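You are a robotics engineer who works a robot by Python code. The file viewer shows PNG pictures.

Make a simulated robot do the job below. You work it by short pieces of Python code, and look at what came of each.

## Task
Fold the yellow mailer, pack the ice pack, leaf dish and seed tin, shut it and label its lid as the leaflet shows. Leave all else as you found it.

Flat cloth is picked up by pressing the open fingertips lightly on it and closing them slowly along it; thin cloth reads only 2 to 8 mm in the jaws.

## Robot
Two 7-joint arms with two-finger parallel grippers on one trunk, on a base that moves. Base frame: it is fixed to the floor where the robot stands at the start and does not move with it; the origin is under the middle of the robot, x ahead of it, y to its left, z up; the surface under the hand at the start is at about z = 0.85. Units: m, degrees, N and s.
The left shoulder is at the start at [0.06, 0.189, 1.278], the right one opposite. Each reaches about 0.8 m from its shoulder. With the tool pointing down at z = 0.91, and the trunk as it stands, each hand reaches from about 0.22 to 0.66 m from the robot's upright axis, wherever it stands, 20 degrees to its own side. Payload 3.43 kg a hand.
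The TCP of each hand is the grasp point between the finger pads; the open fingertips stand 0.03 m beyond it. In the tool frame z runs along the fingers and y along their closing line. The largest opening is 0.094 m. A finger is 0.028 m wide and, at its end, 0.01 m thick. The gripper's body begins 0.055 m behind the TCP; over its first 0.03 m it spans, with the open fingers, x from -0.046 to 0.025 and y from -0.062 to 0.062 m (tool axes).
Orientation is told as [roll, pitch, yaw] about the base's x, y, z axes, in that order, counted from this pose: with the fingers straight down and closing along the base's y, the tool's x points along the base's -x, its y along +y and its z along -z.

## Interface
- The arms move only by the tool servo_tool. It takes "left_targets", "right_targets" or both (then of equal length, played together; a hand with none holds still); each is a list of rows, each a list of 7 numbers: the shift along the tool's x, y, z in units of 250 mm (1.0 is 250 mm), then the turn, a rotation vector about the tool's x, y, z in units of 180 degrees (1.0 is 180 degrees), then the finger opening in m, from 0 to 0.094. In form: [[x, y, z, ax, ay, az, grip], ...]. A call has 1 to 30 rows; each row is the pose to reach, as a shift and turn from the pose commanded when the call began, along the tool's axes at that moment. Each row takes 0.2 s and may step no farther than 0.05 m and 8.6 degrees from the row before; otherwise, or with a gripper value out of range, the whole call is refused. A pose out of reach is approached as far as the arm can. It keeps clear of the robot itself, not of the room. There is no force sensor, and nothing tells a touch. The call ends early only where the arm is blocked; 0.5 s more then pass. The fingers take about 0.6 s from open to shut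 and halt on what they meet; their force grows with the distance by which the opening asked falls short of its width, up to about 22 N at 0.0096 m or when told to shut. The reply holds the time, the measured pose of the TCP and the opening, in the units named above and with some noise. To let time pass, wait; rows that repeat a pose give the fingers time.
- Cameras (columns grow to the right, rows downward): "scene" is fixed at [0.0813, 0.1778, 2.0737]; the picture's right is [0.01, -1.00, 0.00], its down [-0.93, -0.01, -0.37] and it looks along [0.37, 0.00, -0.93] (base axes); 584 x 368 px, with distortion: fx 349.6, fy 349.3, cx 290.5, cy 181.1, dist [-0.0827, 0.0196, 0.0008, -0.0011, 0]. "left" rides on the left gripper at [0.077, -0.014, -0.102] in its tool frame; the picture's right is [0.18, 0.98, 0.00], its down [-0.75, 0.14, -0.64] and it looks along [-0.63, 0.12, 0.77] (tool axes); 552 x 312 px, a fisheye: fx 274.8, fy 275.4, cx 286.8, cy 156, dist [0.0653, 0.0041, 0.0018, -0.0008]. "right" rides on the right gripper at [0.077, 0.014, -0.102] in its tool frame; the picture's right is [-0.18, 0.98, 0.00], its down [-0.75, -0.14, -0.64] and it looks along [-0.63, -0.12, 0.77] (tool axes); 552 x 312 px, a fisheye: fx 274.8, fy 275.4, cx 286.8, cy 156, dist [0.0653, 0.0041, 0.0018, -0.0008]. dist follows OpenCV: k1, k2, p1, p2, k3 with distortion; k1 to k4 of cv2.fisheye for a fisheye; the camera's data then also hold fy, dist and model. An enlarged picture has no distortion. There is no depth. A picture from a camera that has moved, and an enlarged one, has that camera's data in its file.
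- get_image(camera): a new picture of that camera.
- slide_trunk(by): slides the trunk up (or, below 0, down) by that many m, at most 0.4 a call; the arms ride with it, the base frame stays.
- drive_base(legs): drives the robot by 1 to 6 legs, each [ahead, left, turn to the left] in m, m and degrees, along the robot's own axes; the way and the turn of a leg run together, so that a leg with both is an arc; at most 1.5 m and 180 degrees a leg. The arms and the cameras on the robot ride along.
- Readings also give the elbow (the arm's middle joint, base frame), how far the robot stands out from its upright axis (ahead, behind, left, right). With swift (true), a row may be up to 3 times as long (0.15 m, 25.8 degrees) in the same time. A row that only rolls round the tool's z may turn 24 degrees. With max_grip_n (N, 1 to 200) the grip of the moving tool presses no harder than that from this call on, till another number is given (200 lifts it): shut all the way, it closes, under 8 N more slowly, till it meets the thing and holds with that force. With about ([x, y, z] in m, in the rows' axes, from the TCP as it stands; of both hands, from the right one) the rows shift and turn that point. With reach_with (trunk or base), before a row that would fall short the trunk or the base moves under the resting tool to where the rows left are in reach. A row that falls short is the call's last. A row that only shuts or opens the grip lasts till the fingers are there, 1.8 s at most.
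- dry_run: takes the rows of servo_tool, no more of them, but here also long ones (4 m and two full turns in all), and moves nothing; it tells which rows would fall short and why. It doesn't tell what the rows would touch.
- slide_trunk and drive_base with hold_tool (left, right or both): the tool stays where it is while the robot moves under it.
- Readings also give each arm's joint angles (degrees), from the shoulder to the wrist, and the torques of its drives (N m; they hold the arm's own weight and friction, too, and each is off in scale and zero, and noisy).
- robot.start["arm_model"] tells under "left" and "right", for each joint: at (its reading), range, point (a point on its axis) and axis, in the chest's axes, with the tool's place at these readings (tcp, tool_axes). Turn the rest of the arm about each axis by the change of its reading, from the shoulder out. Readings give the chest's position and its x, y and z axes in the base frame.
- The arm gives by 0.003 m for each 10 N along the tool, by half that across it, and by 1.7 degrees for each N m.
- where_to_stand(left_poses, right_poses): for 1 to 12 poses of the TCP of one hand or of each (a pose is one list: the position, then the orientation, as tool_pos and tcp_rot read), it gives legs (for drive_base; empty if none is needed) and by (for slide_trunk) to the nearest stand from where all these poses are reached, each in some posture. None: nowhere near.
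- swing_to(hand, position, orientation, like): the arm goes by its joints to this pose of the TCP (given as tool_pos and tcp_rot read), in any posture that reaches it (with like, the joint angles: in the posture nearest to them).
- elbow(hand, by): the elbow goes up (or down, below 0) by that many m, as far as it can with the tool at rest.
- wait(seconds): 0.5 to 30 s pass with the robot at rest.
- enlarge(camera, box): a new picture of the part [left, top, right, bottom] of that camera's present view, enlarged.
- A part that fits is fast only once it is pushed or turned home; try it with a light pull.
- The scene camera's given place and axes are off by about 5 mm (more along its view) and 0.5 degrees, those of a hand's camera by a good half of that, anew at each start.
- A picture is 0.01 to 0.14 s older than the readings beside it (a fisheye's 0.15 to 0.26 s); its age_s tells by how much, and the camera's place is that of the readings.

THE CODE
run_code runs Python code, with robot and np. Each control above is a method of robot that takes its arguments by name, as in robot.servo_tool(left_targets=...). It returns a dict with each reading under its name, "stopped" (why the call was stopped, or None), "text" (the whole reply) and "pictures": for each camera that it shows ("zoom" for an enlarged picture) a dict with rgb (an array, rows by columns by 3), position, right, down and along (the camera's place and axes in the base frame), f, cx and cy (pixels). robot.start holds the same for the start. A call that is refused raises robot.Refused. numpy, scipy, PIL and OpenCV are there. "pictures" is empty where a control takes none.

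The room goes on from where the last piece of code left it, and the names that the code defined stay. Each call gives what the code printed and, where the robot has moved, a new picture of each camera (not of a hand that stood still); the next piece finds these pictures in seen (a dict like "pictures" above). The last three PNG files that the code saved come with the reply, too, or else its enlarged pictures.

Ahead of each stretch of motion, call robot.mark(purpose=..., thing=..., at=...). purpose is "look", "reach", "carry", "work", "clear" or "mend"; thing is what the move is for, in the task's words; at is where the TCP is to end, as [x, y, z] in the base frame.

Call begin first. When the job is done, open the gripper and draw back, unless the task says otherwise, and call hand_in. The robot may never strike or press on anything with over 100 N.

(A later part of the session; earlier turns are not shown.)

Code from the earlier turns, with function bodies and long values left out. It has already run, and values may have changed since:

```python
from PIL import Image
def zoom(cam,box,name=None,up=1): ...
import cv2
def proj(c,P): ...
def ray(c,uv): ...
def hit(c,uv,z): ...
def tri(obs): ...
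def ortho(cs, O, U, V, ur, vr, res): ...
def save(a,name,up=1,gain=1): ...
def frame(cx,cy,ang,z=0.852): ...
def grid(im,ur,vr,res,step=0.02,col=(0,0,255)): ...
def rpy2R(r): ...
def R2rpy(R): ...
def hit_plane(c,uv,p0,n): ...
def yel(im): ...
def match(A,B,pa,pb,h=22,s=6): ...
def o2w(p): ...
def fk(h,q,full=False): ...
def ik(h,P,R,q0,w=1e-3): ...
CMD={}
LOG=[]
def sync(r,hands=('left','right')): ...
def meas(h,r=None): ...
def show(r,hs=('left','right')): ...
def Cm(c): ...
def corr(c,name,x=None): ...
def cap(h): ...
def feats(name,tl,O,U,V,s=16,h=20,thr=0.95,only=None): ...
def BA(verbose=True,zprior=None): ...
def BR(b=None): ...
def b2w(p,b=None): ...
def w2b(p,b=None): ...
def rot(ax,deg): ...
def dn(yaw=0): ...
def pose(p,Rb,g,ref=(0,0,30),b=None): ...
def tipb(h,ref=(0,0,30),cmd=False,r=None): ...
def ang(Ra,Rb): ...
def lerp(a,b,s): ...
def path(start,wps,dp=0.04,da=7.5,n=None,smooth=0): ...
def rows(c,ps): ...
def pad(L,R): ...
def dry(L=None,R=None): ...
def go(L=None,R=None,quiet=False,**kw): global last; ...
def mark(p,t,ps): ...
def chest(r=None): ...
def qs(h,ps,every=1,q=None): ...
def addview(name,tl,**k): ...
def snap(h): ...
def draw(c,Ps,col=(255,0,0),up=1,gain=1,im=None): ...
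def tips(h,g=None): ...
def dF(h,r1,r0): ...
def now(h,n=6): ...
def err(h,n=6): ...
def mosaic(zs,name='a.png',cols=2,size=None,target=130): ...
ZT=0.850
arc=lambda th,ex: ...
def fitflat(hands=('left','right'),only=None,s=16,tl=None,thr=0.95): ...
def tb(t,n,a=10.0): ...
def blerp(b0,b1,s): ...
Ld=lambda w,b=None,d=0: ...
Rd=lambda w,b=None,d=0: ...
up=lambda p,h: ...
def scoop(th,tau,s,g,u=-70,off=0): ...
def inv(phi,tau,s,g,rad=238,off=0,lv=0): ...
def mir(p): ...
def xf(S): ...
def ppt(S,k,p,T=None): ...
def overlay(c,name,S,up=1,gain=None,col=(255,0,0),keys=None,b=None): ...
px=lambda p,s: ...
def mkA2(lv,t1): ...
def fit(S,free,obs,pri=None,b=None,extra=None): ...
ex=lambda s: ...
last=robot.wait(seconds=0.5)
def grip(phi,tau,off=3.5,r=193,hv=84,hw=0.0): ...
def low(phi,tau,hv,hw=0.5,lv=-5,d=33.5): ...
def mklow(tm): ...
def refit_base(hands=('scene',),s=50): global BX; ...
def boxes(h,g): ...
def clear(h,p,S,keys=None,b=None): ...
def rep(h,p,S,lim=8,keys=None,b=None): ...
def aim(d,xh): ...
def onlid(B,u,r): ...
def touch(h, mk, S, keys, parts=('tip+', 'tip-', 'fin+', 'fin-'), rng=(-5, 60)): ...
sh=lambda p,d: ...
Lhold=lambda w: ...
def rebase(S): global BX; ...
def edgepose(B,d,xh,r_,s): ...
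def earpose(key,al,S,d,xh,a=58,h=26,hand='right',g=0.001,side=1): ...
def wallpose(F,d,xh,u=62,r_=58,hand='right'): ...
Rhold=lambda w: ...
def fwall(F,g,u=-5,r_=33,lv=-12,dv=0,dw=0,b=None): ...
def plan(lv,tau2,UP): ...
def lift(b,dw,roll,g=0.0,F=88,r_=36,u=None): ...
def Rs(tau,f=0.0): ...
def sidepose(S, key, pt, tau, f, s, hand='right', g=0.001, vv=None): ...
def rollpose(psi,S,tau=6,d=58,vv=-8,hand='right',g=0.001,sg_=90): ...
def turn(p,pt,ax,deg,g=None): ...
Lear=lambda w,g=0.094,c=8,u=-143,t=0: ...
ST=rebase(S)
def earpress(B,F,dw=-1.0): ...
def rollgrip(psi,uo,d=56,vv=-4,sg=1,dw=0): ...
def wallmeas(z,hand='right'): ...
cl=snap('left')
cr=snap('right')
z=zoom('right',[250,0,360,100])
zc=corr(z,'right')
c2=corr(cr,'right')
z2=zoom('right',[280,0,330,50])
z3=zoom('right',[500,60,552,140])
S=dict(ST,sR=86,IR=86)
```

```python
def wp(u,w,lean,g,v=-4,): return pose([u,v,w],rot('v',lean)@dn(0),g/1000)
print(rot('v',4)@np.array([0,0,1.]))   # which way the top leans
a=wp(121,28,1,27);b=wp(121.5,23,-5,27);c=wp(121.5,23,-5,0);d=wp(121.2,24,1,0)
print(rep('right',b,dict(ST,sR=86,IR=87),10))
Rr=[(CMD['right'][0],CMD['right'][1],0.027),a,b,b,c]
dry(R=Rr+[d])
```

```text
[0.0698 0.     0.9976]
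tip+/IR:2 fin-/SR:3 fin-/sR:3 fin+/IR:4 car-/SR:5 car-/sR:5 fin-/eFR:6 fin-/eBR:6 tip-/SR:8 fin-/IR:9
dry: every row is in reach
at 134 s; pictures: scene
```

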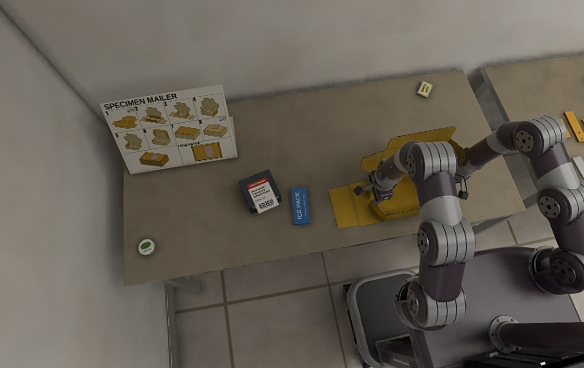

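```python
mark('work','right inner wall of the mailer: tabs into the slots',d)
r0=last
go(R=Rr);print(last['right_finger_gap'],dF('right',last,r0).round(1))
go(R=[lerp(c,d,.5),d]);print(last['right_finger_gap'],dF('right',last,r0).round(1))
z=zoom('right',[250,0,360,100]); save(z['rgb'],'a.png',1,2.5)
cr=snap('right');Image.fromarray(overlay(cr,'right',dict(ST,sR=90,IR=90),2)).save('r.png')
```

```text
t 136.3 stopped None chest z 1.2742
  right [ 0.5379 -0.3759  0.9029] [-3.8, 0.1, 10.9] gap 0.0148 err [ 1.1 -1.9  0. ] [1.2 0.3 0.2] 
     q [-12.8, 69.1, -5.8, 108.6, -22.8, 9.7, 35.1] tq [-0.6, -15.21, -6.06, 0.89, -0.01, -0.14, -0.08]
0.0148 [ 0.1  2.3 -5.5]
t 137.2 stopped None chest z 1.2742
  right [ 0.538  -0.3756  0.9024] [0.6, 0.4, 10.8] gap 0.013 err [ 0.7  1.2 -1.6] [-0.5  0.3  0.1] 
     q [-10.3, 69.5, -6.9, 109.8, 4.8, 7.7, 5.5] tq [1.42, -16.19, -6.62, 0.15, -0.12, 0.04, -0.03]
0.013 [ 6.3  2.3 -1.1]
at 137 s; pictures: scene, right, a.png, r.png
```

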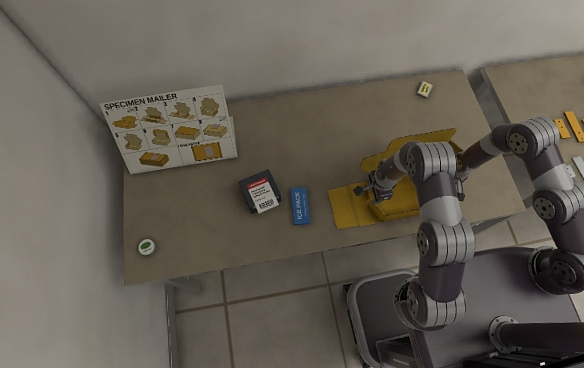

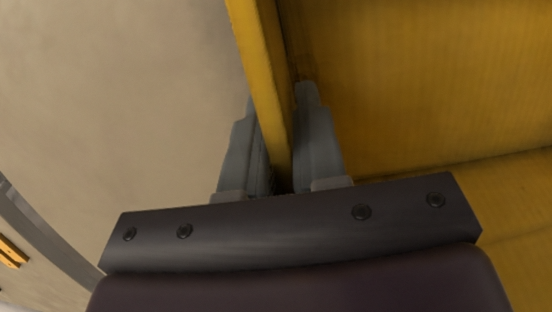

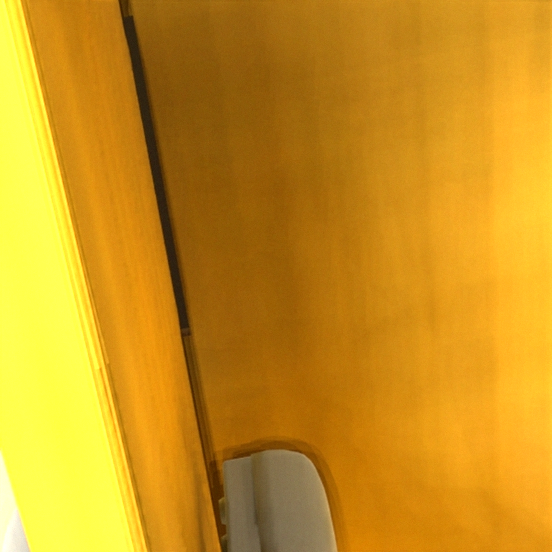

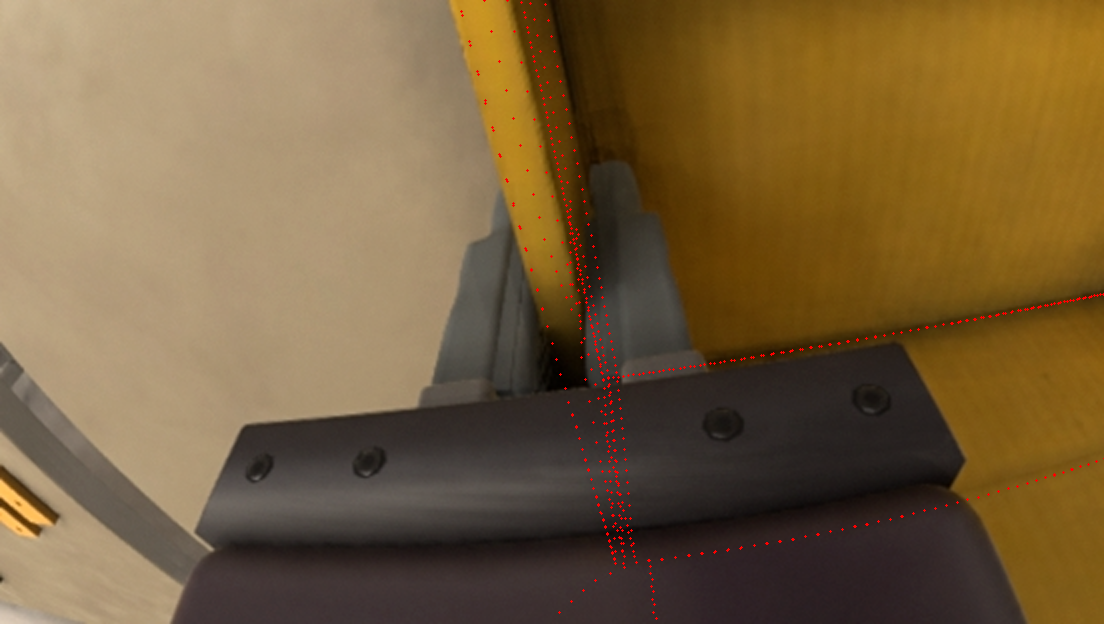

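```python
z2=zoom('right',[258,0,304,46]); z3=zoom('right',[262,30,308,76]);mosaic([z2,z3],'a.png',target=150)
zc=corr(z,'right')
for nm,uv,w in [('slot in',(133,17),2),('slot in',(189,325),2),('wall',(123,17),2),('wall',(180,325),2),('wall2',(205,440),2),('top in',(24,0),80),('top in',(135,550),80)]:
    print(nm,w2b(hit(zc,uv,ZT+w/1000)).round(1))
print(w2b(zc['position']))
```

```text
slot in [115.4 -59.8   2. ]
slot in [115.2 -27.7   2. ]
wall [116.4 -60.    2. ]
wall [116.2 -27.9   2. ]
wall2 [115.7 -13.1   2. ]
top in [117.2 -71.2  80. ]
top in [117.9 -40.5  80. ]
[108.8876 -78.6383 152.5189]
at 137 s; pictures: a.png
```

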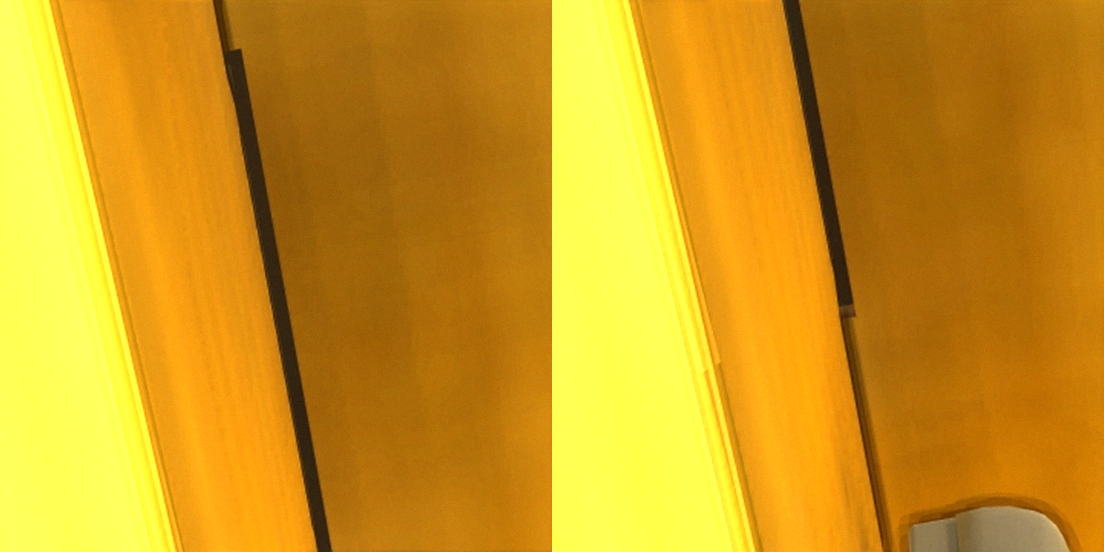

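```python
print([i for i,r in enumerate(LOG) if 'click' in r['text'].lower()]);print(LOG[-1]['text']);print(list(LOG[-1].keys()))
cs=snap('scene');zs=zoom('scene',[420,150,490,220]);zr=zoom('right',[200,100,340,220]);mosaic([zs,zr],'a.png')
```

```text
[]
t: 137.2
left_tool_pos: [0.491, -0.1123, 0.951]
left_tcp_rot: [1.3, -0.2, -79.4]
left_finger_gap: 0.0432
left_joint angles: [-6.5, 43.4, 26.7, 95.6, 0.1, 12.9, -83.7]
left_joint torques: [0.98, -9.55, -5.55, -1.37, -0.08, -0.2, -0.04]
left_elbow: [0.3874, -0.1229, 1.4106]
right_tool_pos: [0.538, -0.3756, 0.9024]
right_tcp_rot: [0.6, 0.4, 10.8]
right_finger_gap: 0.013
right_joint angles: [-10.3, 69.5, -6.9, 109.8, 4.8, 7.7, 5.5]
right_joint torques: [1.42, -16.19, -6.62, 0.15, -0.12, 0.04, -0.03]
right_elbow: [0.4737, -0.4039, 1.3753]
right joints allow a turn about the tool's z of: [170.0, -170.0]
trunk travel left (down, up): [-0.85, 0.14]
robot x, y, heading: [0.0918, -0.3346, 10.9]
stands out: [0.481, 0.23, 0.262, 0.265]
chest position: [0.0938, -0.3377, 1.2742]
chest axes: [[0.9824, 0.187, -0.0016], [-0.187, 0.9824, -0.0002], [0.0015, 0.0005, 1.0]]
['stopped', 'text', 't', 'left_tool_pos', 'left_tcp_rot', 'left_finger_gap', 'left_joint angles', 'left_joint torques', 'left_elbow', 'right_tool_pos', 'right_tcp_rot', 'right_finger_gap', 'right_joint angles', 'right_joint torques', 'right_elbow', "right joints allow a turn about the tool's z of", 'trunk travel left (down, up)', 'robot x, y, heading', 'stands out', 'chest position', 'chest axes', 'pictures']
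at 137 s; pictures: a.png
```

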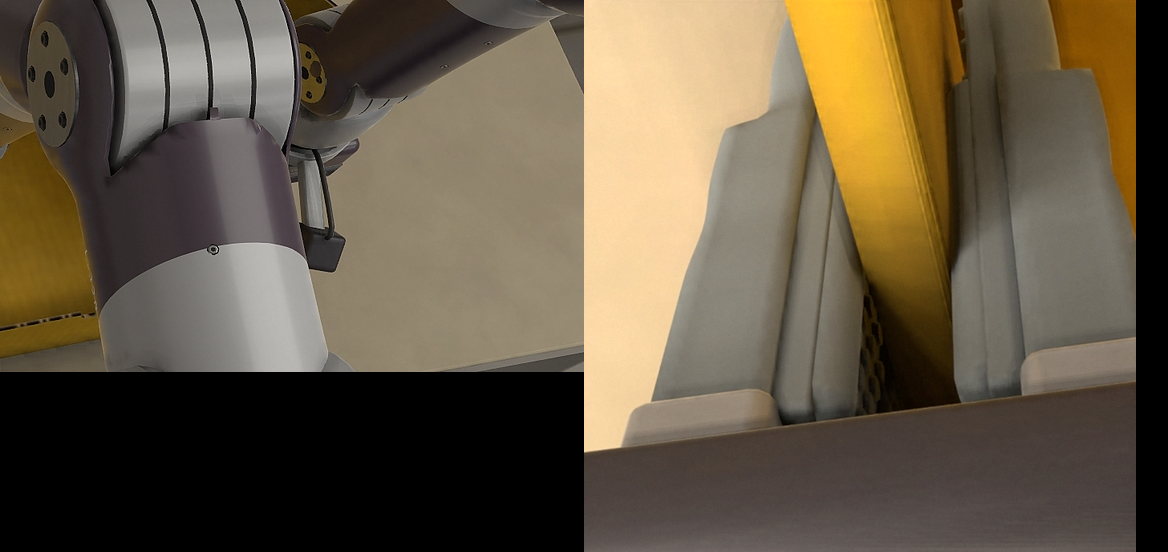

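```python
for r in LOG[-22:]:
    print(r.get('t'),'R',tipb('right',r=r).round(0),r['right_tcp_rot'],r['right_finger_gap'],'L',tipb('left',r=r).round(0),r['left_tcp_rot'],r['left_finger_gap'])
```

```text
83.8 R [  58. -151.   16.] [26.9, 3.1, -7.1] 0.0 L [-227.   19.    4.] [0.2, -7.4, -81.7] 0.0701
86.1 R [ 63. -36.  49.] [20.0, 6.4, -6.6] 0.0 L [-227.   21.    6.] [0.1, -7.6, -81.2] 0.0691
88.2 R [28. -6. 43.] [12.7, 21.7, -1.7] 0.0 L [-227.   21.    6.] [0.3, -7.2, -81.1] 0.0691
90.9 R [189. -50.  21.] [19.9, 8.2, 2.2] 0.0 L [-227.   21.    6.] [0.3, -7.3, -81.1] 0.0691
93.7 R [93. 19. 18.] [12.1, 15.6, 2.6] 0.0 L [-227.   21.    6.] [0.1, -7.4, -81.4] 0.0691
98.5 R [242.  71.   3.] [0.0, -0.1, 17.1] 0.0355 L [-189.  163.   19.] [-11.6, -33.5, -36.5] 0.0
101.5 R [242.  71.   3.] [0.0, -0.1, 17.1] 0.0355 L [-89.  80.  18.] [-17.0, -9.6, 25.3] 0.0
104.0 R [244.  73.   2.] [0.0, -0.3, 17.3] 0.0352 L [-164.  -97.   18.] [-23.3, 1.6, 22.2] 0.0
107.1 R [244.  73.   2.] [0.1, -0.4, 17.3] 0.0349 L [-78.  -4.  21.] [-16.5, 12.5, 19.0] 0.0
111.2 R [244.  73.   2.] [0.2, -0.3, 17.2] 0.0349 L [  0. -48.  35.] [20.1, 0.0, -70.5] 0.0598
113.6 R [278.  73.  36.] [11.1, -2.8, 17.5] 0.0244 L [-43. -47.  37.] [10.4, -0.1, -70.7] 0.007
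115.4 R [319. -40.  14.] [43.8, -8.9, 1.9] 0.0001 L [-66. -84.  75.] [4.2, -2.8, -80.0] 0.007
119.2 R [154.  -8. 129.] [9.3, -5.4, 9.3] 0.0001 L [-67. -83.  37.] [3.4, -0.1, -79.6] 0.007
120.6 R [ 85.  -9. 123.] [7.1, -4.5, 10.0] 0.0001 L [-67. -83.  37.] [3.4, -0.1, -79.7] 0.007
124.8 R [ 83.  -8. 124.] [7.1, -4.4, 9.9] 0.0001 L [-140.    7.  103.] [0.4, 0.1, -79.6] 0.0938
127.7 R [ 83.  -9. 123.] [7.0, -4.4, 10.1] 0.0001 L [-146.    1.   71.] [1.3, -0.1, -79.3] 0.0427
130.4 R [104.  -3.  45.] [0.3, 0.4, 10.6] 0.0605 L [-147.    0.   70.] [1.1, -0.2, -79.3] 0.0424
132.1 R [117.  -2.  26.] [1.1, 0.2, 10.7] 0.026 L [-147.    0.   70.] [1.3, -0.2, -79.2] 0.0428
133.4 R [121.  -2.  30.] [1.3, 0.3, 10.7] 0.0217 L [-146.    1.   71.] [1.2, -0.2, -79.4] 0.0428
134.3 R [121.  -2.  33.] [3.9, 0.3, 10.5] 0.0167 L [-146.    1.   72.] [1.2, -0.2, -79.4] 0.043
136.3 R [123.  -3.  23.] [-3.8, 0.1, 10.9] 0.0148 L [-145.    2.   73.] [1.4, -0.1, -79.4] 0.0435
137.2 R [120.  -3.  22.] [0.6, 0.4, 10.8] 0.013 L [-147.    0.   71.] [1.3, -0.2, -79.4] 0.0432
at 137 s; pictures: none, as the robot has not moved
```

```python
z1=zoom('scene',[280,175,330,235]);z2=zoom('scene',[230,160,290,220]);z3=zoom('scene',[125,225,167,267]);z4=zoom('scene',[404,70,446,112])
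print([q['rgb'].shape for q in(z1,z2,z3,z4)])
mosaic([z1,z2],'a.png');mosaic([z3,z4],'b.png')
ZI,ZL,ZD,ZS=z1,z2,z3,z4
```

```text
[(372, 584, 3), (372, 584, 3), (372, 584, 3), (372, 584, 3)]
at 137 s; pictures: a.png, b.png
```

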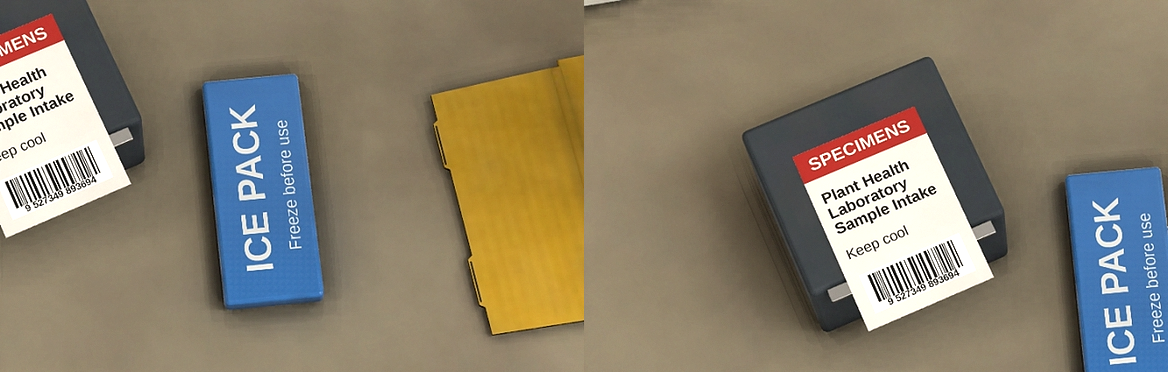

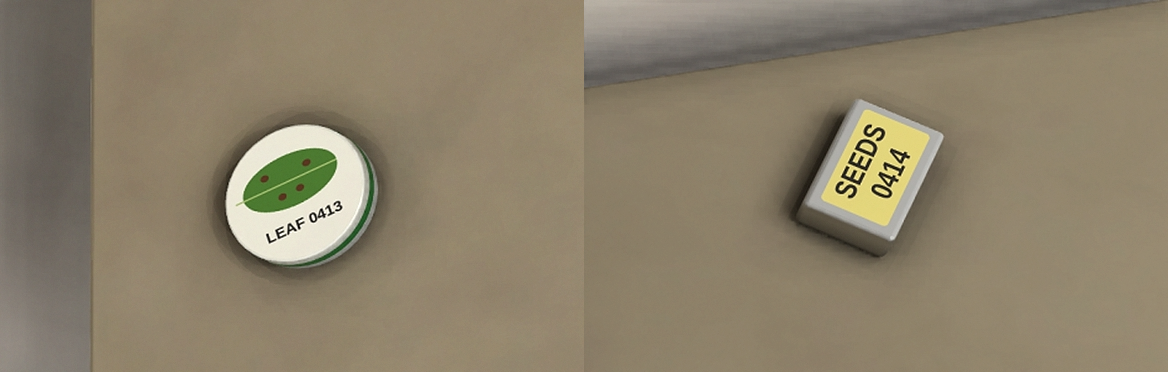

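```python
c=corr(ZI,'scene')
ice=[hit(c,uv,ZT+.022) for uv in[(203,81),(297,73),(324,297),(223,303)]]
print('ice',np.round(ice,4),w2b(np.array(ice)).round(0));print('ice foot',w2b(hit(c,(226,309),ZT)),w2b(hit(c,(321,303),ZT)))
print('panel',[w2b(hit(c,uv,ZT+.002)).round(1) for uv in[(431,95),(492,334)]])
c=corr(ZL,'scene')
for h in(.04,.06,.08):
    print(h,'blk top',[w2b(hit(c,(x-584,y),ZT+h)).round(0) for x,y in[(742,133),(931,56),(1005,212),(810,296)]])
print('blk foot',[w2b(hit(c,(x-584,y),ZT)).round(0) for x,y in[(824,333),(1007,254)]])
c=corr(ZD,'scene');print('dish',[hit(c,uv,ZT+.018).round(4) for uv in[(226,200),(365,187),(305,125),(283,262)]])
c=corr(ZS,'scene');print('tin',[hit(c,(x-584,y),ZT+.03).round(4) for x,y in[(858,98),(945,134),(892,243),(801,204)]],[hit(c,(x-584,y),ZT).round(4) for x,y in[(796,220),(884,258)]])
```

```text
ice [[0.5405 0.1745 0.872 ]
 [0.5452 0.1185 0.872 ]
 [0.4078 0.1061 0.872 ]
 [0.4046 0.1638 0.872 ]] [[-419.  101.   22.]
 [-364.   95.   22.]
 [-377.  -42.   22.]
 [-434.  -34.   22.]]
ice foot [-431.8454  -32.4495    0.    ] [-376.9411  -39.4869    0.    ]
panel [array([-284.9,   73.4,    2. ]), array([-284.2,  -76.8,    2. ])]
0.04 blk top [array([-603.,  156.,   40.]), array([-486.,  184.,   40.]), array([-460.,   78.,   40.]), array([-579.,   49.,   40.])]
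0.06 blk top [array([-602.,  148.,   60.]), array([-486.,  175.,   60.]), array([-461.,   71.,   60.]), array([-577.,   42.,   60.])]
0.08 blk top [array([-600.,  139.,   80.]), array([-486.,  166.,   80.]), array([-461.,   63.,   80.]), array([-576.,   35.,   80.])]
blk foot [array([-576.,   38.,    0.]), array([-462.,   66.,    0.])]
dish [array([0.3213, 0.7092, 0.868 ]), array([0.3262, 0.6539, 0.868 ]), array([0.3516, 0.682 , 0.868 ]), array([0.2963, 0.6824, 0.868 ])]
tin [array([ 1.0235, -0.3918,  0.88  ]), array([ 1.0015, -0.4312,  0.88  ]), array([ 0.9375, -0.3952,  0.88  ]), array([ 0.9605, -0.3546,  0.88  ])] [array([ 0.9732, -0.364 ,  0.85  ]), array([ 0.9502, -0.4042,  0.85  ])]
at 137 s; pictures: none, as the robot has not moved
```

```python
ST.update(sR=90,IR=90,SR=90,B=86,F=86)
H=52
Rb43=aim((np.sin(np.radians(43)),.12,-np.cos(np.radians(43))),(0,-1,0))
L0=tuple(CMD['left']);L3=pose([-303,-18,30],Rb43,.001)
def at_tip(p,Rw,g): return (b2w(p)-Rw@np.array([0,0,.03]),Rw,g)
mid=lambda s:lerp(L0,L3,s)[1]
Ls=[at_tip([-146,0,88],mid(0.02),.0435),at_tip([-165,-2,104],mid(.1),.04)]
for s,p,g in[(.18,[-190,-5,110],.03),(.26,[-215,-8,112],.02),(.34,[-238,-10,112],.01),(.42,[-260,-12,110],.001),(.5,[-278,-14,106],.001),(.58,[-292,-16,98],.001),(.66,[-301,-17,87],.001),(.74,[-306,-18,73],.001),(.82,[-307,-18,59],.001),(.89,[-306,-18,46],.001),(.95,[-305,-18,36],.001)]:
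    Ls.append(at_tip(p,mid(s),g))
Ls.append(L3)
R0=tuple(CMD['right']);R1=wp(121.2,23+H,0,0)
ss=np.clip((np.arange(len(Ls))-5)/7,0,1);ss=ss*ss*(3-2*ss)
Rr=[lerp(R0,R1,s) for s in ss]
print([round(ang(a[1],b[1]),1) for a,b in zip([L0]+Ls,Ls)])
for l,s in zip(Ls,ss): print(rep('left',l,dict(ST,dw=H*s),15))
qs('left',Ls,2);qs('right',Rr,4);dry(Ls,Rr)
def corners(h,p,parts=('body','motor','cam','wrist')):
    o={}
    for n,bx in boxes(h,p[2]).items():
        if n in parts:
            C=w2b(np.array([[x,y,z] for x in bx[0] for y in bx[1] for z in bx[2]])/1000@p[1].T+p[0]);o[n]=C[C[:,2].argmin()].round(0)
    return o
print(corners('left',L3))
```

```text
[np.float64(2.0), np.float64(8.0), np.float64(8.0), np.float64(8.0), np.float64(8.0), np.float64(8.0), np.float64(8.0), np.float64(8.0), np.float64(8.0), np.float64(8.0), np.float64(8.0), np.float64(7.0), np.float64(6.0), np.float64(5.0)]
tip+/eBL:13 tip-/eFL:13










tip-/IL:13


left 0 [ -6.  42.  26.  96.   3.  16. -85.] 0.0 0.0
left 2 [  5.  39.  25.  95.  17.  25. -95.] 0.0 0.0
left 4 [ 16.  43.  23.  92.  23.  34. -97.] 0.0 0.0
left 6 [ 25.  48.  21.  86.  27.  43. -94.] 0.0 0.0
left 8 [ 32.  56.  20.  80.  32.  49. -89.] 0.0 0.0
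left 10 [ 36.  63.  19.  75.  38.  53. -83.] 0.0 0.0
left 12 [ 39.  70.  16.  75.  45.  54. -79.] 0.0 0.0
left 13 [ 40.  74.  11.  77.  47.  54. -78.] 0.0 0.0
right 0 [-10.  69.  -7. 110.   8.   8.   3.] 0.0 0.0
right 4 [-10.  69.  -7. 110.   8.   8.   3.] 0.0 0.0
right 8 [-10.  66.  -7. 112.   4.   9.   6.] 0.0 0.0
right 12 [-10.  62.  -8. 115.  -0.  12.  11.] 0.0 0.0
right 13 [-10.  62.  -8. 115.  -0.  12.  11.] 0.0 0.0
dry: every row is in reach
{'body': array([-404.,  -53.,   47.]), 'motor': array([-385.,   -4.,   77.]), 'wrist': array([-428.,  -77.,  103.]), 'cam': array([-380., -139.,  101.])}
at 137 s; pictures: scene
```

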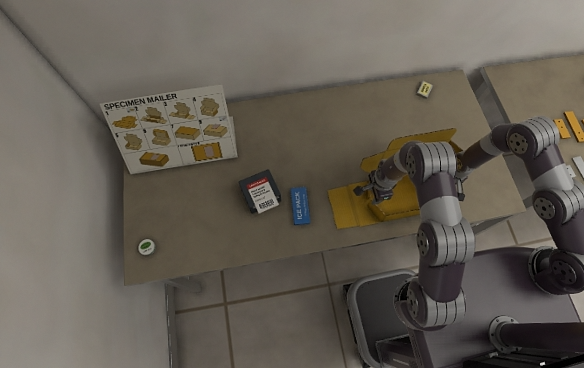

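```python
Rb41=aim((np.sin(np.radians(41)),.12,-np.cos(np.radians(41))),(0,-1,0))
L3=pose([-303,-18,28],Rb41,.001)
tips=[w2b(l[0]+l[1]@[0,0,.03]) for l in Ls];gs=[l[2] for l in Ls];fr=[.02,.1,.18,.26,.34,.42,.5,.58,.66,.74,.82,.89,.95,1]
Ls=[at_tip(t,lerp(L0,L3,s)[1],g) for t,s,g in zip(tips,fr,gs)];Ls[-1]=L3
mark('reach','left side panel of the mailer',L3)
go(Ls,Rr)
cl=snap('left');cr=snap('right');cs=snap('scene')
S=dict(ST,dw=H)
Image.fromarray(overlay(cl,'left',S,2)).save('l.png');Image.fromarray(overlay(cr,'right',S,2)).save('r.png')
Image.fromarray(overlay(zoom('scene',[315,130,435,240]),'scene',S,2)).save('s.png')
```

```text
t 141.1 stopped None chest z 1.2748
Traceback (most recent call last):
  File "code11", line 52, in go
    if not quiet: show(last,[h for h,x in(('left',L),('right',R)) if x])
                  ~~~~^^^^^^^^^^^^^^^^^^^^^^^^^^^^^^^^^^^^^^^^^^^^^^^^^^
  File "code9", line 12, in show
    p,R=meas(h,r);e=(p-CMD[h][0])*1000;er=Rot.from_matrix(R@CMD[h][1].T).as_rotvec()*57.3
        ~~~~^^^^^
  File "code9", line 8, in meas
    r=r or last;return np.array(r[h+'_tool_pos'],float),rpy2R(r[h+'_tcp_rot'])
                                                        ~~~~~^^^^^^^^^^^^^^^^^
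  File "code7", line 3, in rpy2R
    def rpy2R(r): return Rot.from_euler('xyz',r,degrees=True).as_matrix()@R0
                         ~~~~~~~~~~~~~~~~~~~~~~~~~~~~~~~~~~~~~~~~~~~~~~~~^~~
ValueError: setting an array element with a sequence. The requested array has an inhomogeneous shape after 1 dimensions. The detected shape was (3,) + inhomogeneous part.
at 141 s; pictures: scene, right, left
```

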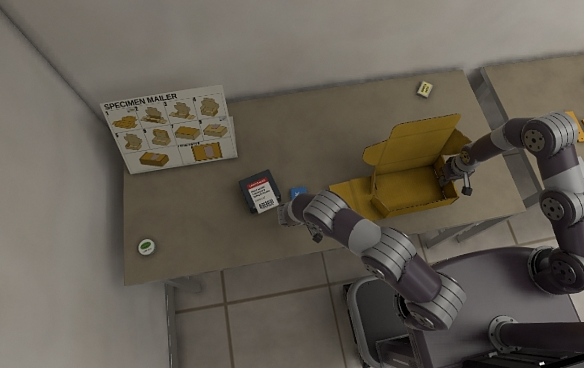

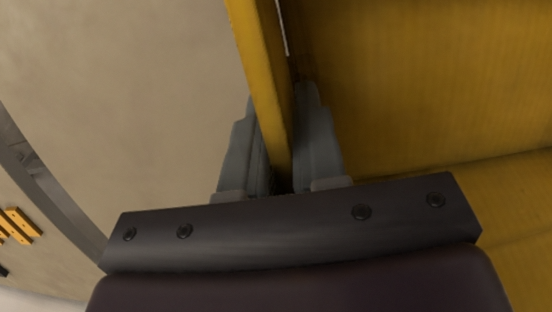

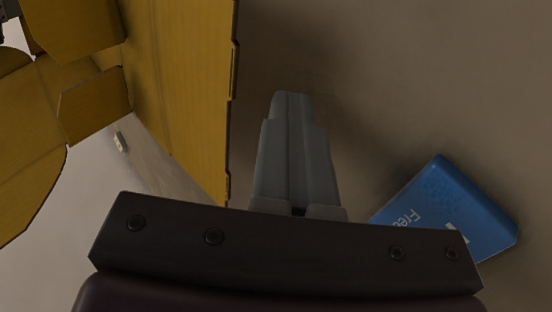

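```python
R0=np.diag([-1.,1,-1])
import types
used=set()
def names(co):
    s=set(co.co_names)
    for k in co.co_consts:
        if isinstance(k,types.CodeType): s|=names(k)
    return s
for k,v in list(globals().items()):
    if isinstance(v,types.FunctionType) and v.__globals__ is globals(): used|={n for n in names(v.__code__) if n in globals() and not callable(globals()[n])}
print(sorted(used))
show(last)
cl=snap('left');cr=snap('right');cs=snap('scene')
S=dict(ST,dw=H)
Image.fromarray(overlay(cl,'left',S,2)).save('l.png');Image.fromarray(overlay(cr,'right',S,2)).save('r.png')
zs=zoom('scene',[320,105,480,225]);Image.fromarray(overlay(zs,'scene',S,2)).save('s.png')
```

```text
['AM', 'B2', 'BX', 'CMD', 'CORR', 'DOWN', 'E', 'FE', 'FEb', 'FEuv', 'FW', 'Image', 'L0', 'L3', 'LOG', 'MT', 'N_', 'O', 'O0', 'PADP', 'PAN', 'R0', 'RRd', 'RRf', 'Rm', 'SAMP', 'ST', 'T_', 'U', 'U0', 'UL', 'UP', 'V', 'V0', 'VIEWS', 'ZT', 'cv2', 'last', 'np', 'oS0', 'r_', 'res', 'robot', 'types', 'ur', 'vr', 'x']
t 141.1 stopped None chest z 1.2748
  left [0.4364 0.0579 0.9009] [-41.4, -5.4, 14.9] gap 0.0001 err [-1.5  1.4  0.4] [-0.1 -0.3 -0.3] 
     q [39.5, 67.8, 21.4, 73.0, 47.3, 52.2, -78.5] tq [1.13, -14.53, -7.89, -2.05, 0.12, 0.78, 0.0]
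  right [ 0.5373 -0.3761  0.9546] [0.0, 0.6, 11.1] gap 0.0129 err [ 0.1  0.2 -0.4] [-0.1  0.6  0.4] 
     q [-10.4, 60.9, -7.6, 114.8, 0.8, 12.1, 9.4] tq [0.24, -16.05, -6.9, 0.07, -0.03, -0.03, 0.06]
at 141 s; pictures: l.png, r.png, s.png
```

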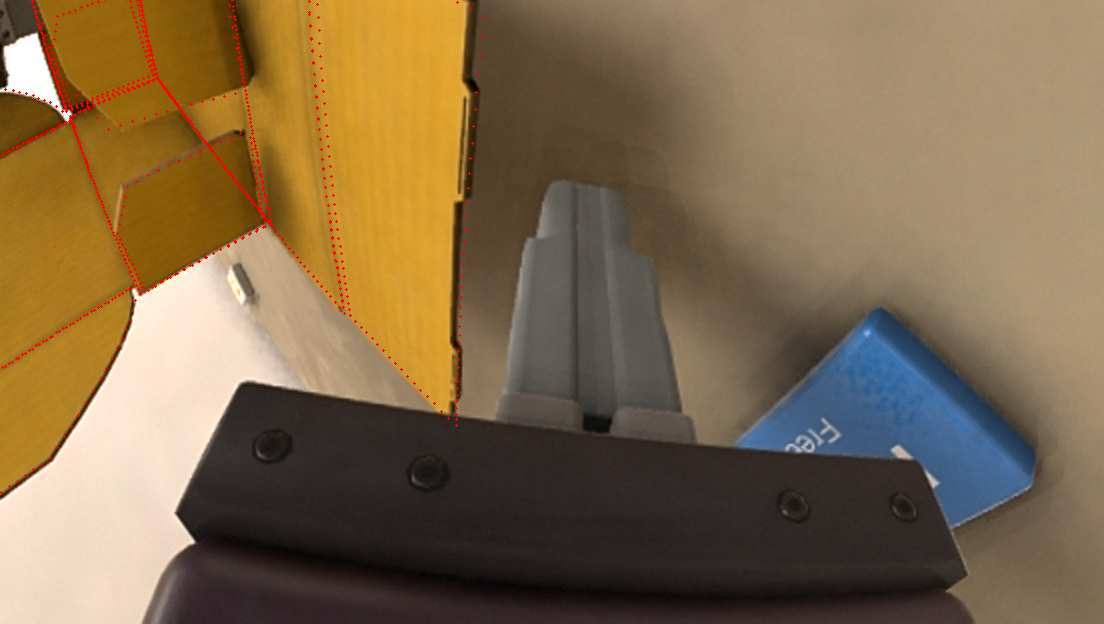

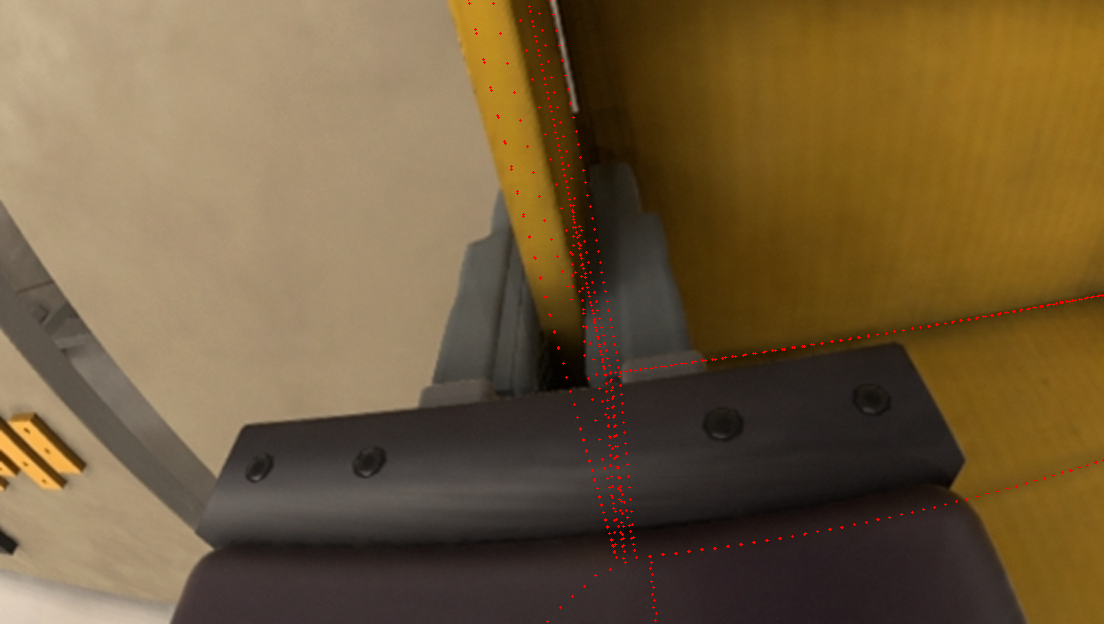

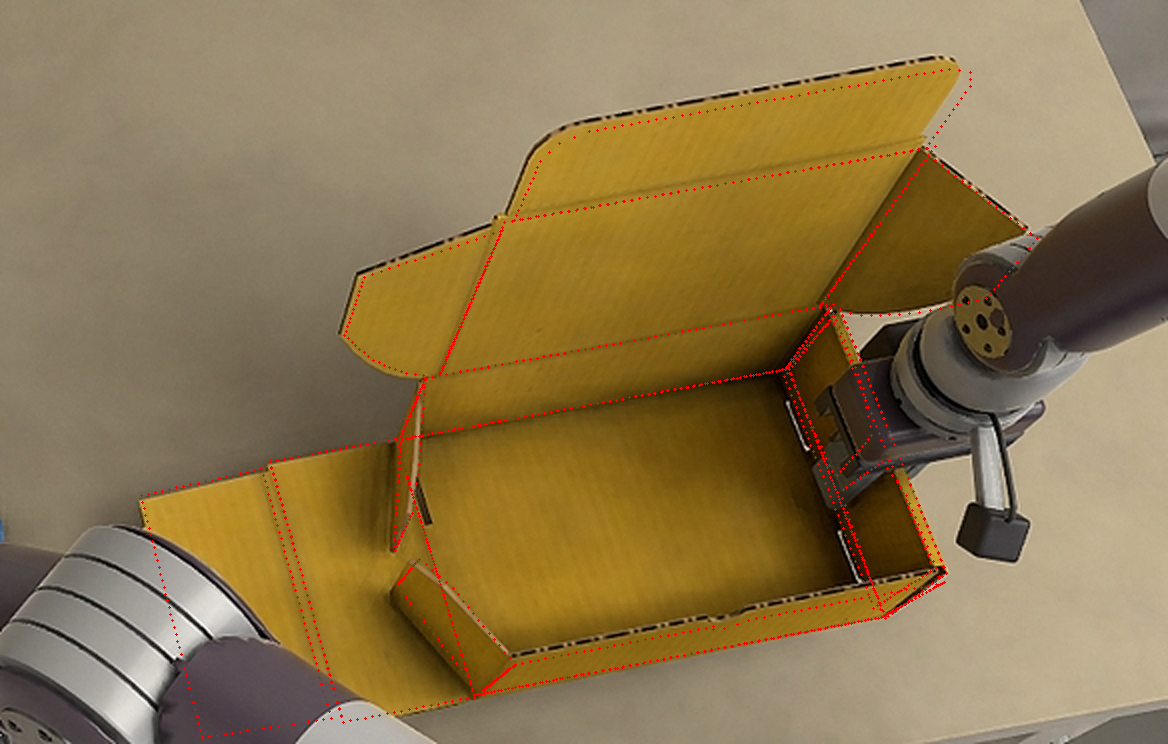

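```python
za=zoom('scene',[415,155,450,195]);zb=zoom('right',[258,0,304,46]);zc_=zoom('left',[30,10,150,130])
Image.fromarray(cv2.resize(np.clip(za['rgb']*2.0,0,255).astype(np.uint8),None,fx=2,fy=2,interpolation=cv2.INTER_CUBIC)).save('a.png');mosaic([zb,zc_],'b.png')
```

```text
at 141 s; pictures: a.png, b.png
```

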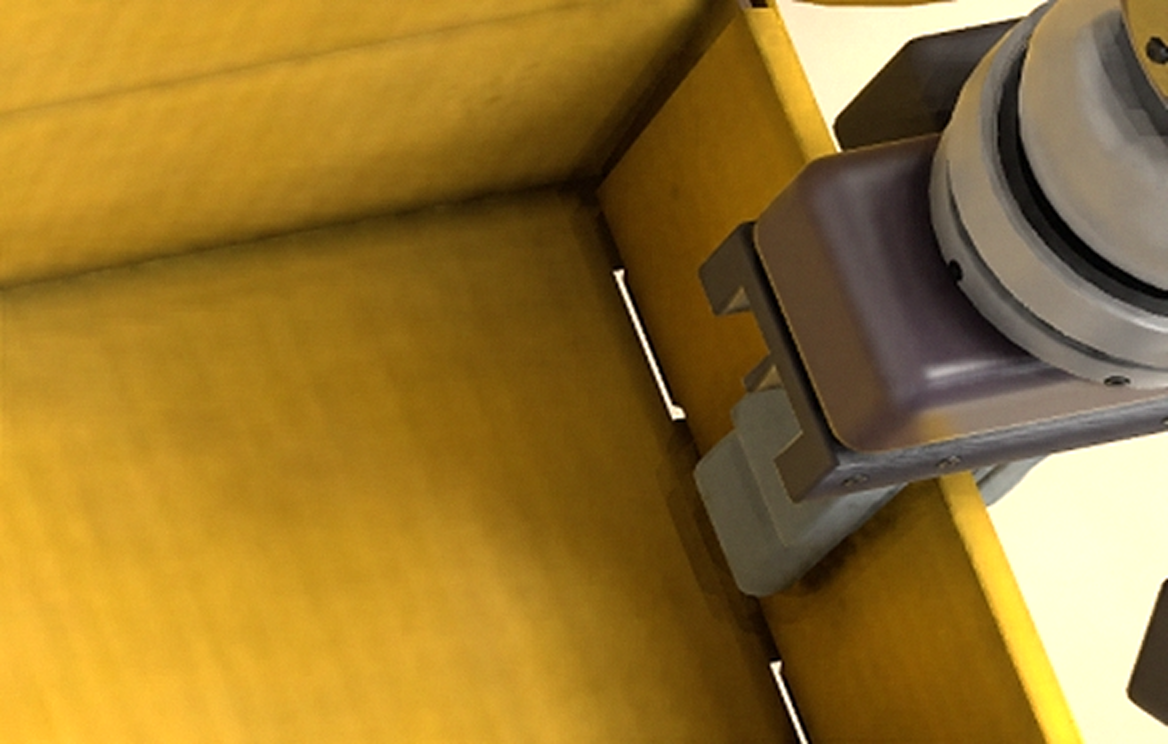

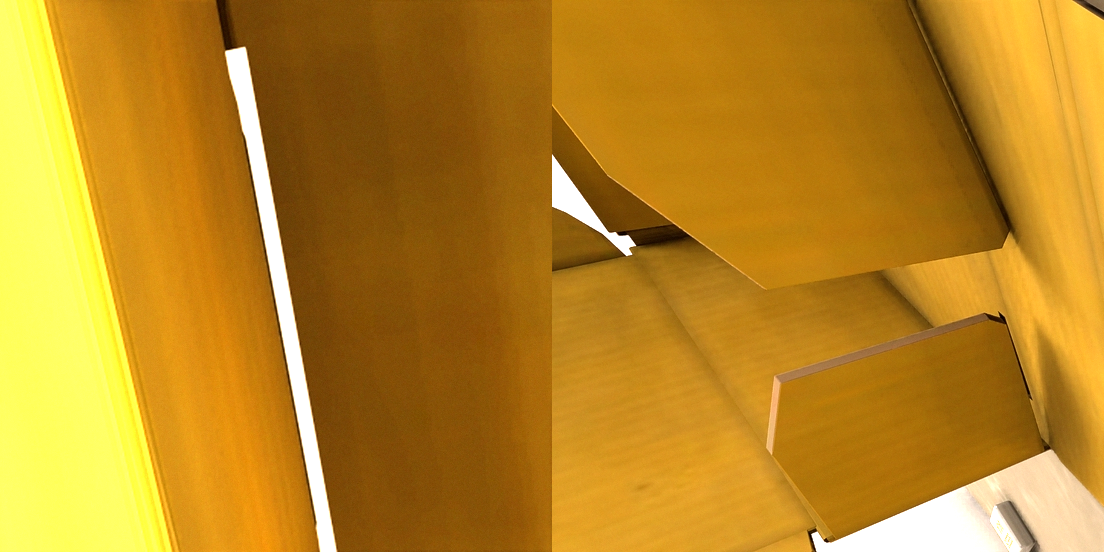

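```python
seq=[(0,52,41),(5,47,41),(12,35,40),(19,20,38),(26,7,36),(32,1,34),(38,0,32)]
Ls=[];Rr=[]
for th,dw,tau in seq:
    S=dict(ST,SL=th,dw=dw,eBL=88,eFL=88)
    p=sidepose(S,'IL',(-283,-8,1),tau,.12,20,hand='left');Ls.append(p);Rr.append(wp(121.2,23+dw,0,0))
    print(th,w2b(p[0]+p[1]@[0,0,.03]).round(0),rep('left',p,S,10))
first=Ls[0];Ls=[lerp(tuple(CMD['left']),(first[0]-[0,0,.004],first[1],first[2]),.6)]+[(first[0]-[0,0,.002],first[1],first[2])]+Ls[1:];Rr=[Rr[0]]+Rr
qs('left',Ls,1);dry(Ls,Rr)
```

```text
0 [-283.   -6.   27.] fin-/IL:0 tip-/IL:6
5 [-283.   -6.   35.] fin-/IL:-0 tip-/IL:6
12 [-280.   -6.   43.] fin-/IL:0 tip-/IL:6
19 [-276.   -6.   46.] fin-/IL:-0 tip-/IL:6
26 [-269.   -6.   51.] fin-/IL:-0 tip-/IL:6
32 [-262.   -6.   60.] fin-/IL:-0 tip-/IL:6
38 [-254.   -6.   73.] fin-/IL:0 tip-/IL:6
left 0 [ 37.  69.  21.  72.  49.  51. -78.] 0.0 0.0
left 1 [ 36.  69.  22.  72.  50.  51. -77.] 0.0 0.0
left 2 [ 36.  66.  22.  74.  50.  51. -77.] 0.0 0.0
left 3 [ 35.  64.  22.  76.  50.  50. -77.] 0.0 0.0
left 4 [ 34.  62.  23.  78.  51.  47. -78.] 0.0 0.0
left 5 [ 33.  59.  24.  81.  53.  44. -78.] 0.0 0.0
left 6 [ 31.  55.  25.  84.  54.  42. -78.] 0.0 0.0
left 7 [ 29.  51.  26.  87.  55.  39. -78.] 0.0 0.0
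dry: every row is in reach
at 141 s; pictures: scene
```

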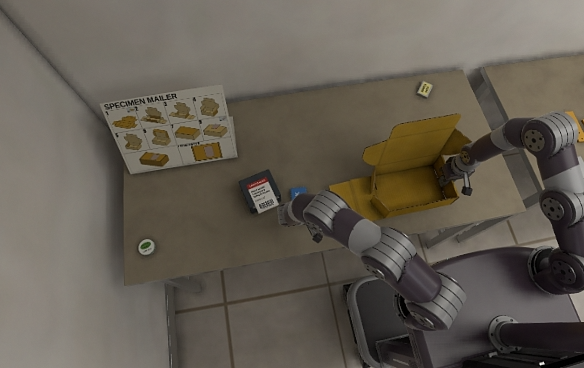

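```python
seq=[(0,52,41),(6,47,41),(13,36,40),(20,22,38),(27,9,36),(33,2,34),(39,0,32)]
Ls=[];Rr=[]
for th,dw,tau in seq:
    S=dict(ST,SL=th,dw=dw,eBL=88,eFL=88)
    p=sidepose(S,'IL',(-283,-8,1),tau,.12,31,hand='left');Ls.append(p);Rr.append(wp(121.2,23+dw,0,0))
    print(th,w2b(p[0]+p[1]@[0,0,.03]).round(0),rep('left',p,S,10),corners('left',p,('body',)))
Ls=[lerp(tuple(CMD['left']),Ls[0],.6)]+Ls;Rr=[Rr[0]]+Rr
r=dry(Ls,Rr)
if 'every row' in r['text']:
    mark('work','left side wall of the mailer',Ls[-1]);r0=last;go(Ls,Rr)
    print(dF('left',last,r0).round(1))
    cl=snap('left');S=dict(ST,SL=39,eBL=88,eFL=88)
    Image.fromarray(overlay(cl,'left',S,2)).save('l.png')
    zs=zoom('scene',[320,125,480,235]);Image.fromarray(overlay(zs,'scene',S,2)).save('s.png')
```

```text
0 [-276.   -4.   18.] fin-/IL:0 tip-/IL:10 {'body': array([-376.,  -39.,   39.])}
6 [-275.   -4.   30.] fin-/IL:0 tip-/IL:10 {'body': array([-375.,  -39.,   51.])}
13 [-273.   -4.   38.] fin-/IL:-0 tip-/IL:10 {'body': array([-372.,  -39.,   60.])}
20 [-268.   -4.   42.] fin-/IL:-0 tip-/IL:9 {'body': array([-367.,  -39.,   68.])}
27 [-262.   -4.   47.] fin-/IL:-0 tip-/IL:9 {'body': array([-360.,  -39.,   76.])}
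33 [-255.   -4.   54.] fin-/IL:-0 tip-/IL:9 {'body': array([-352.,  -39.,   87.])}
39 [-246.   -4.   66.] fin-/IL:0 tip-/IL:8 {'body': array([-342.,  -39.,  102.])}
dry: every row is in reach
t 143.1 stopped None chest z 1.2753
  left [ 0.4638 -0.0002  0.9413] [-32.2, -5.9, 14.5] gap 0.0001 err [1.2 0.3 0.4] [ 0.  -0.1  0.2] 
     q [28.1, 51.5, 27.7, 86.8, 57.0, 38.4, -79.2] tq [0.73, -13.7, -8.19, -2.11, 0.15, 0.94, 0.04]
  right [ 0.5386 -0.3771  0.9038] [0.8, 0.1, 10.8] gap 0.013 err [ 1.4 -0.8  0.8] [0.8 0.2 0.1] 
     q [-9.9, 68.4, -5.2, 109.4, 7.5, 7.2, 2.4] tq [-0.2, -15.87, -6.57, 0.5, -0.03, 0.08, -0.04]
[ 1.2  0.5 -0.8]
at 143 s; pictures: scene, right, left, l.png, s.png
```

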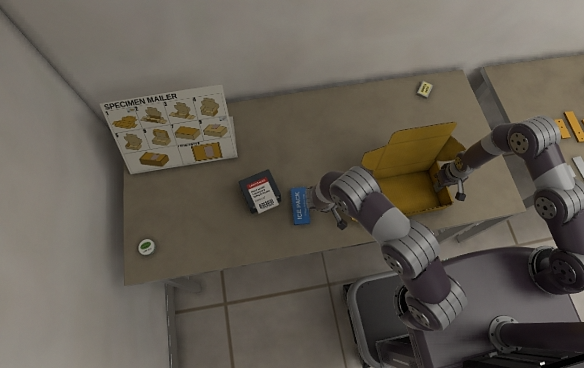

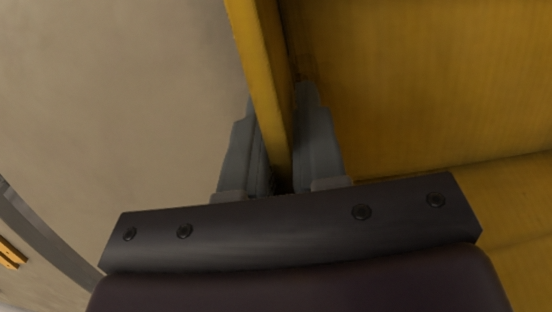

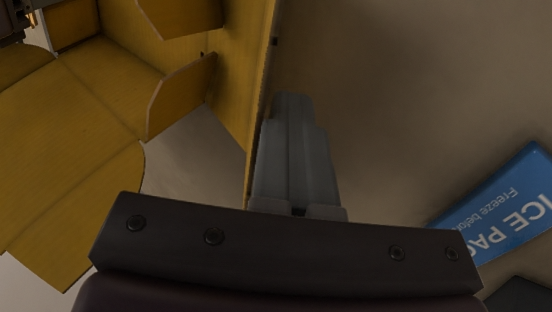

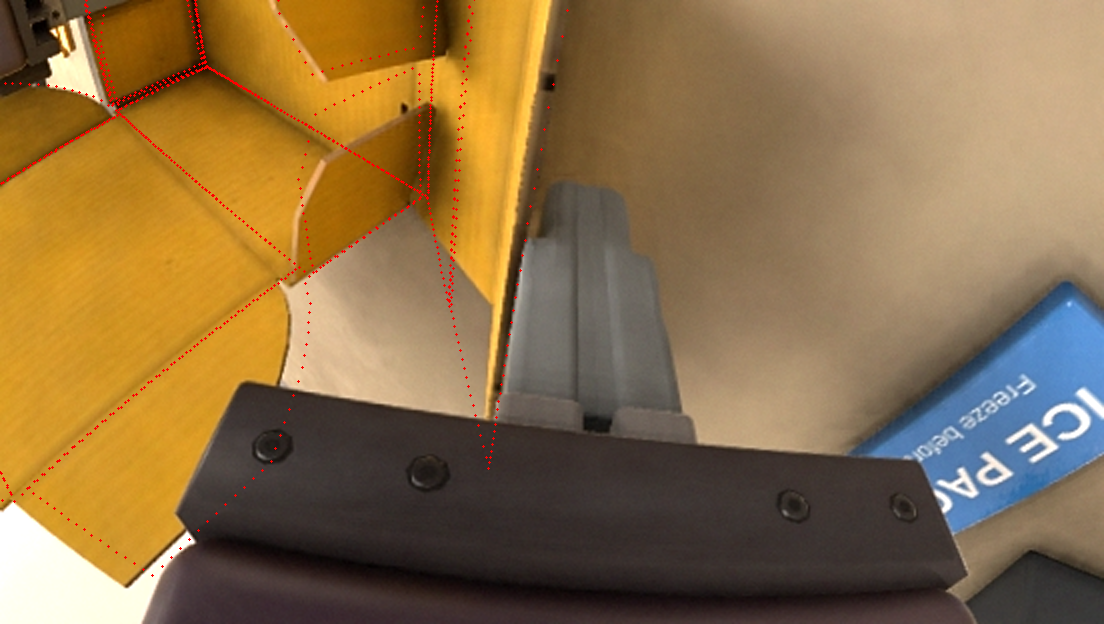

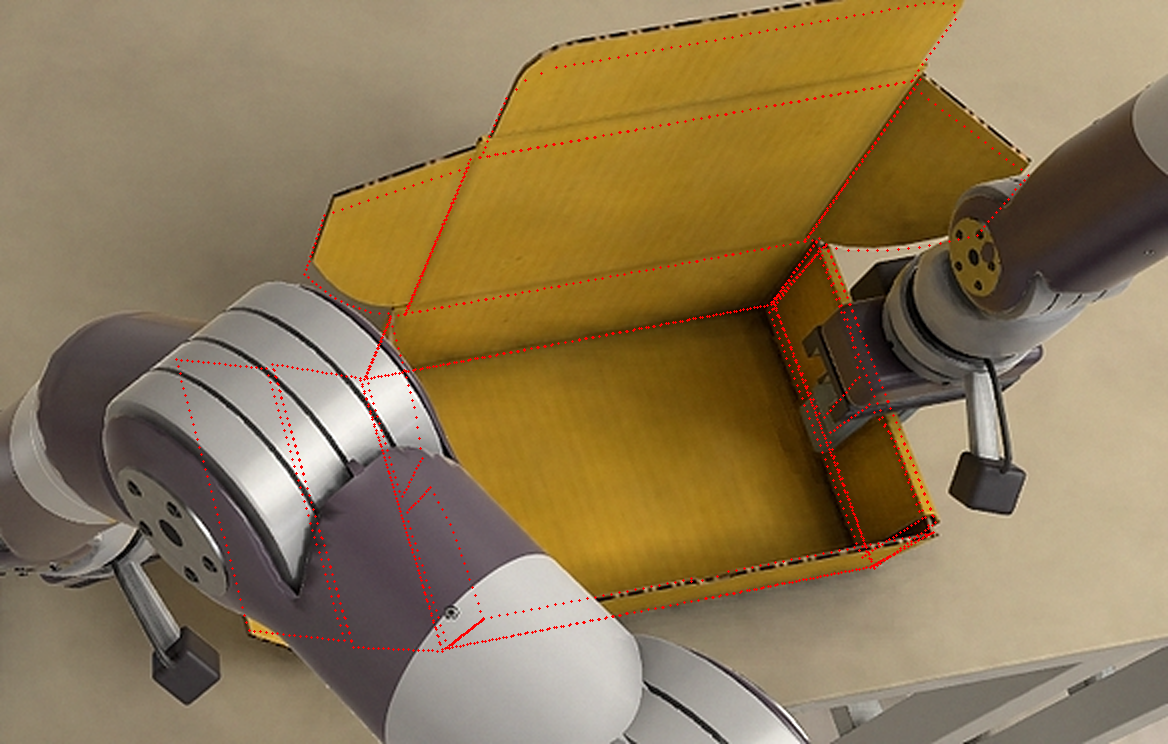

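```python
zl=zoom('left',[120,0,300,180]);save(zl['rgb'],'a.png',2,2.0);print(zl['rgb'].shape)
```

```text
(552, 552, 3)
at 143 s; pictures: a.png
```

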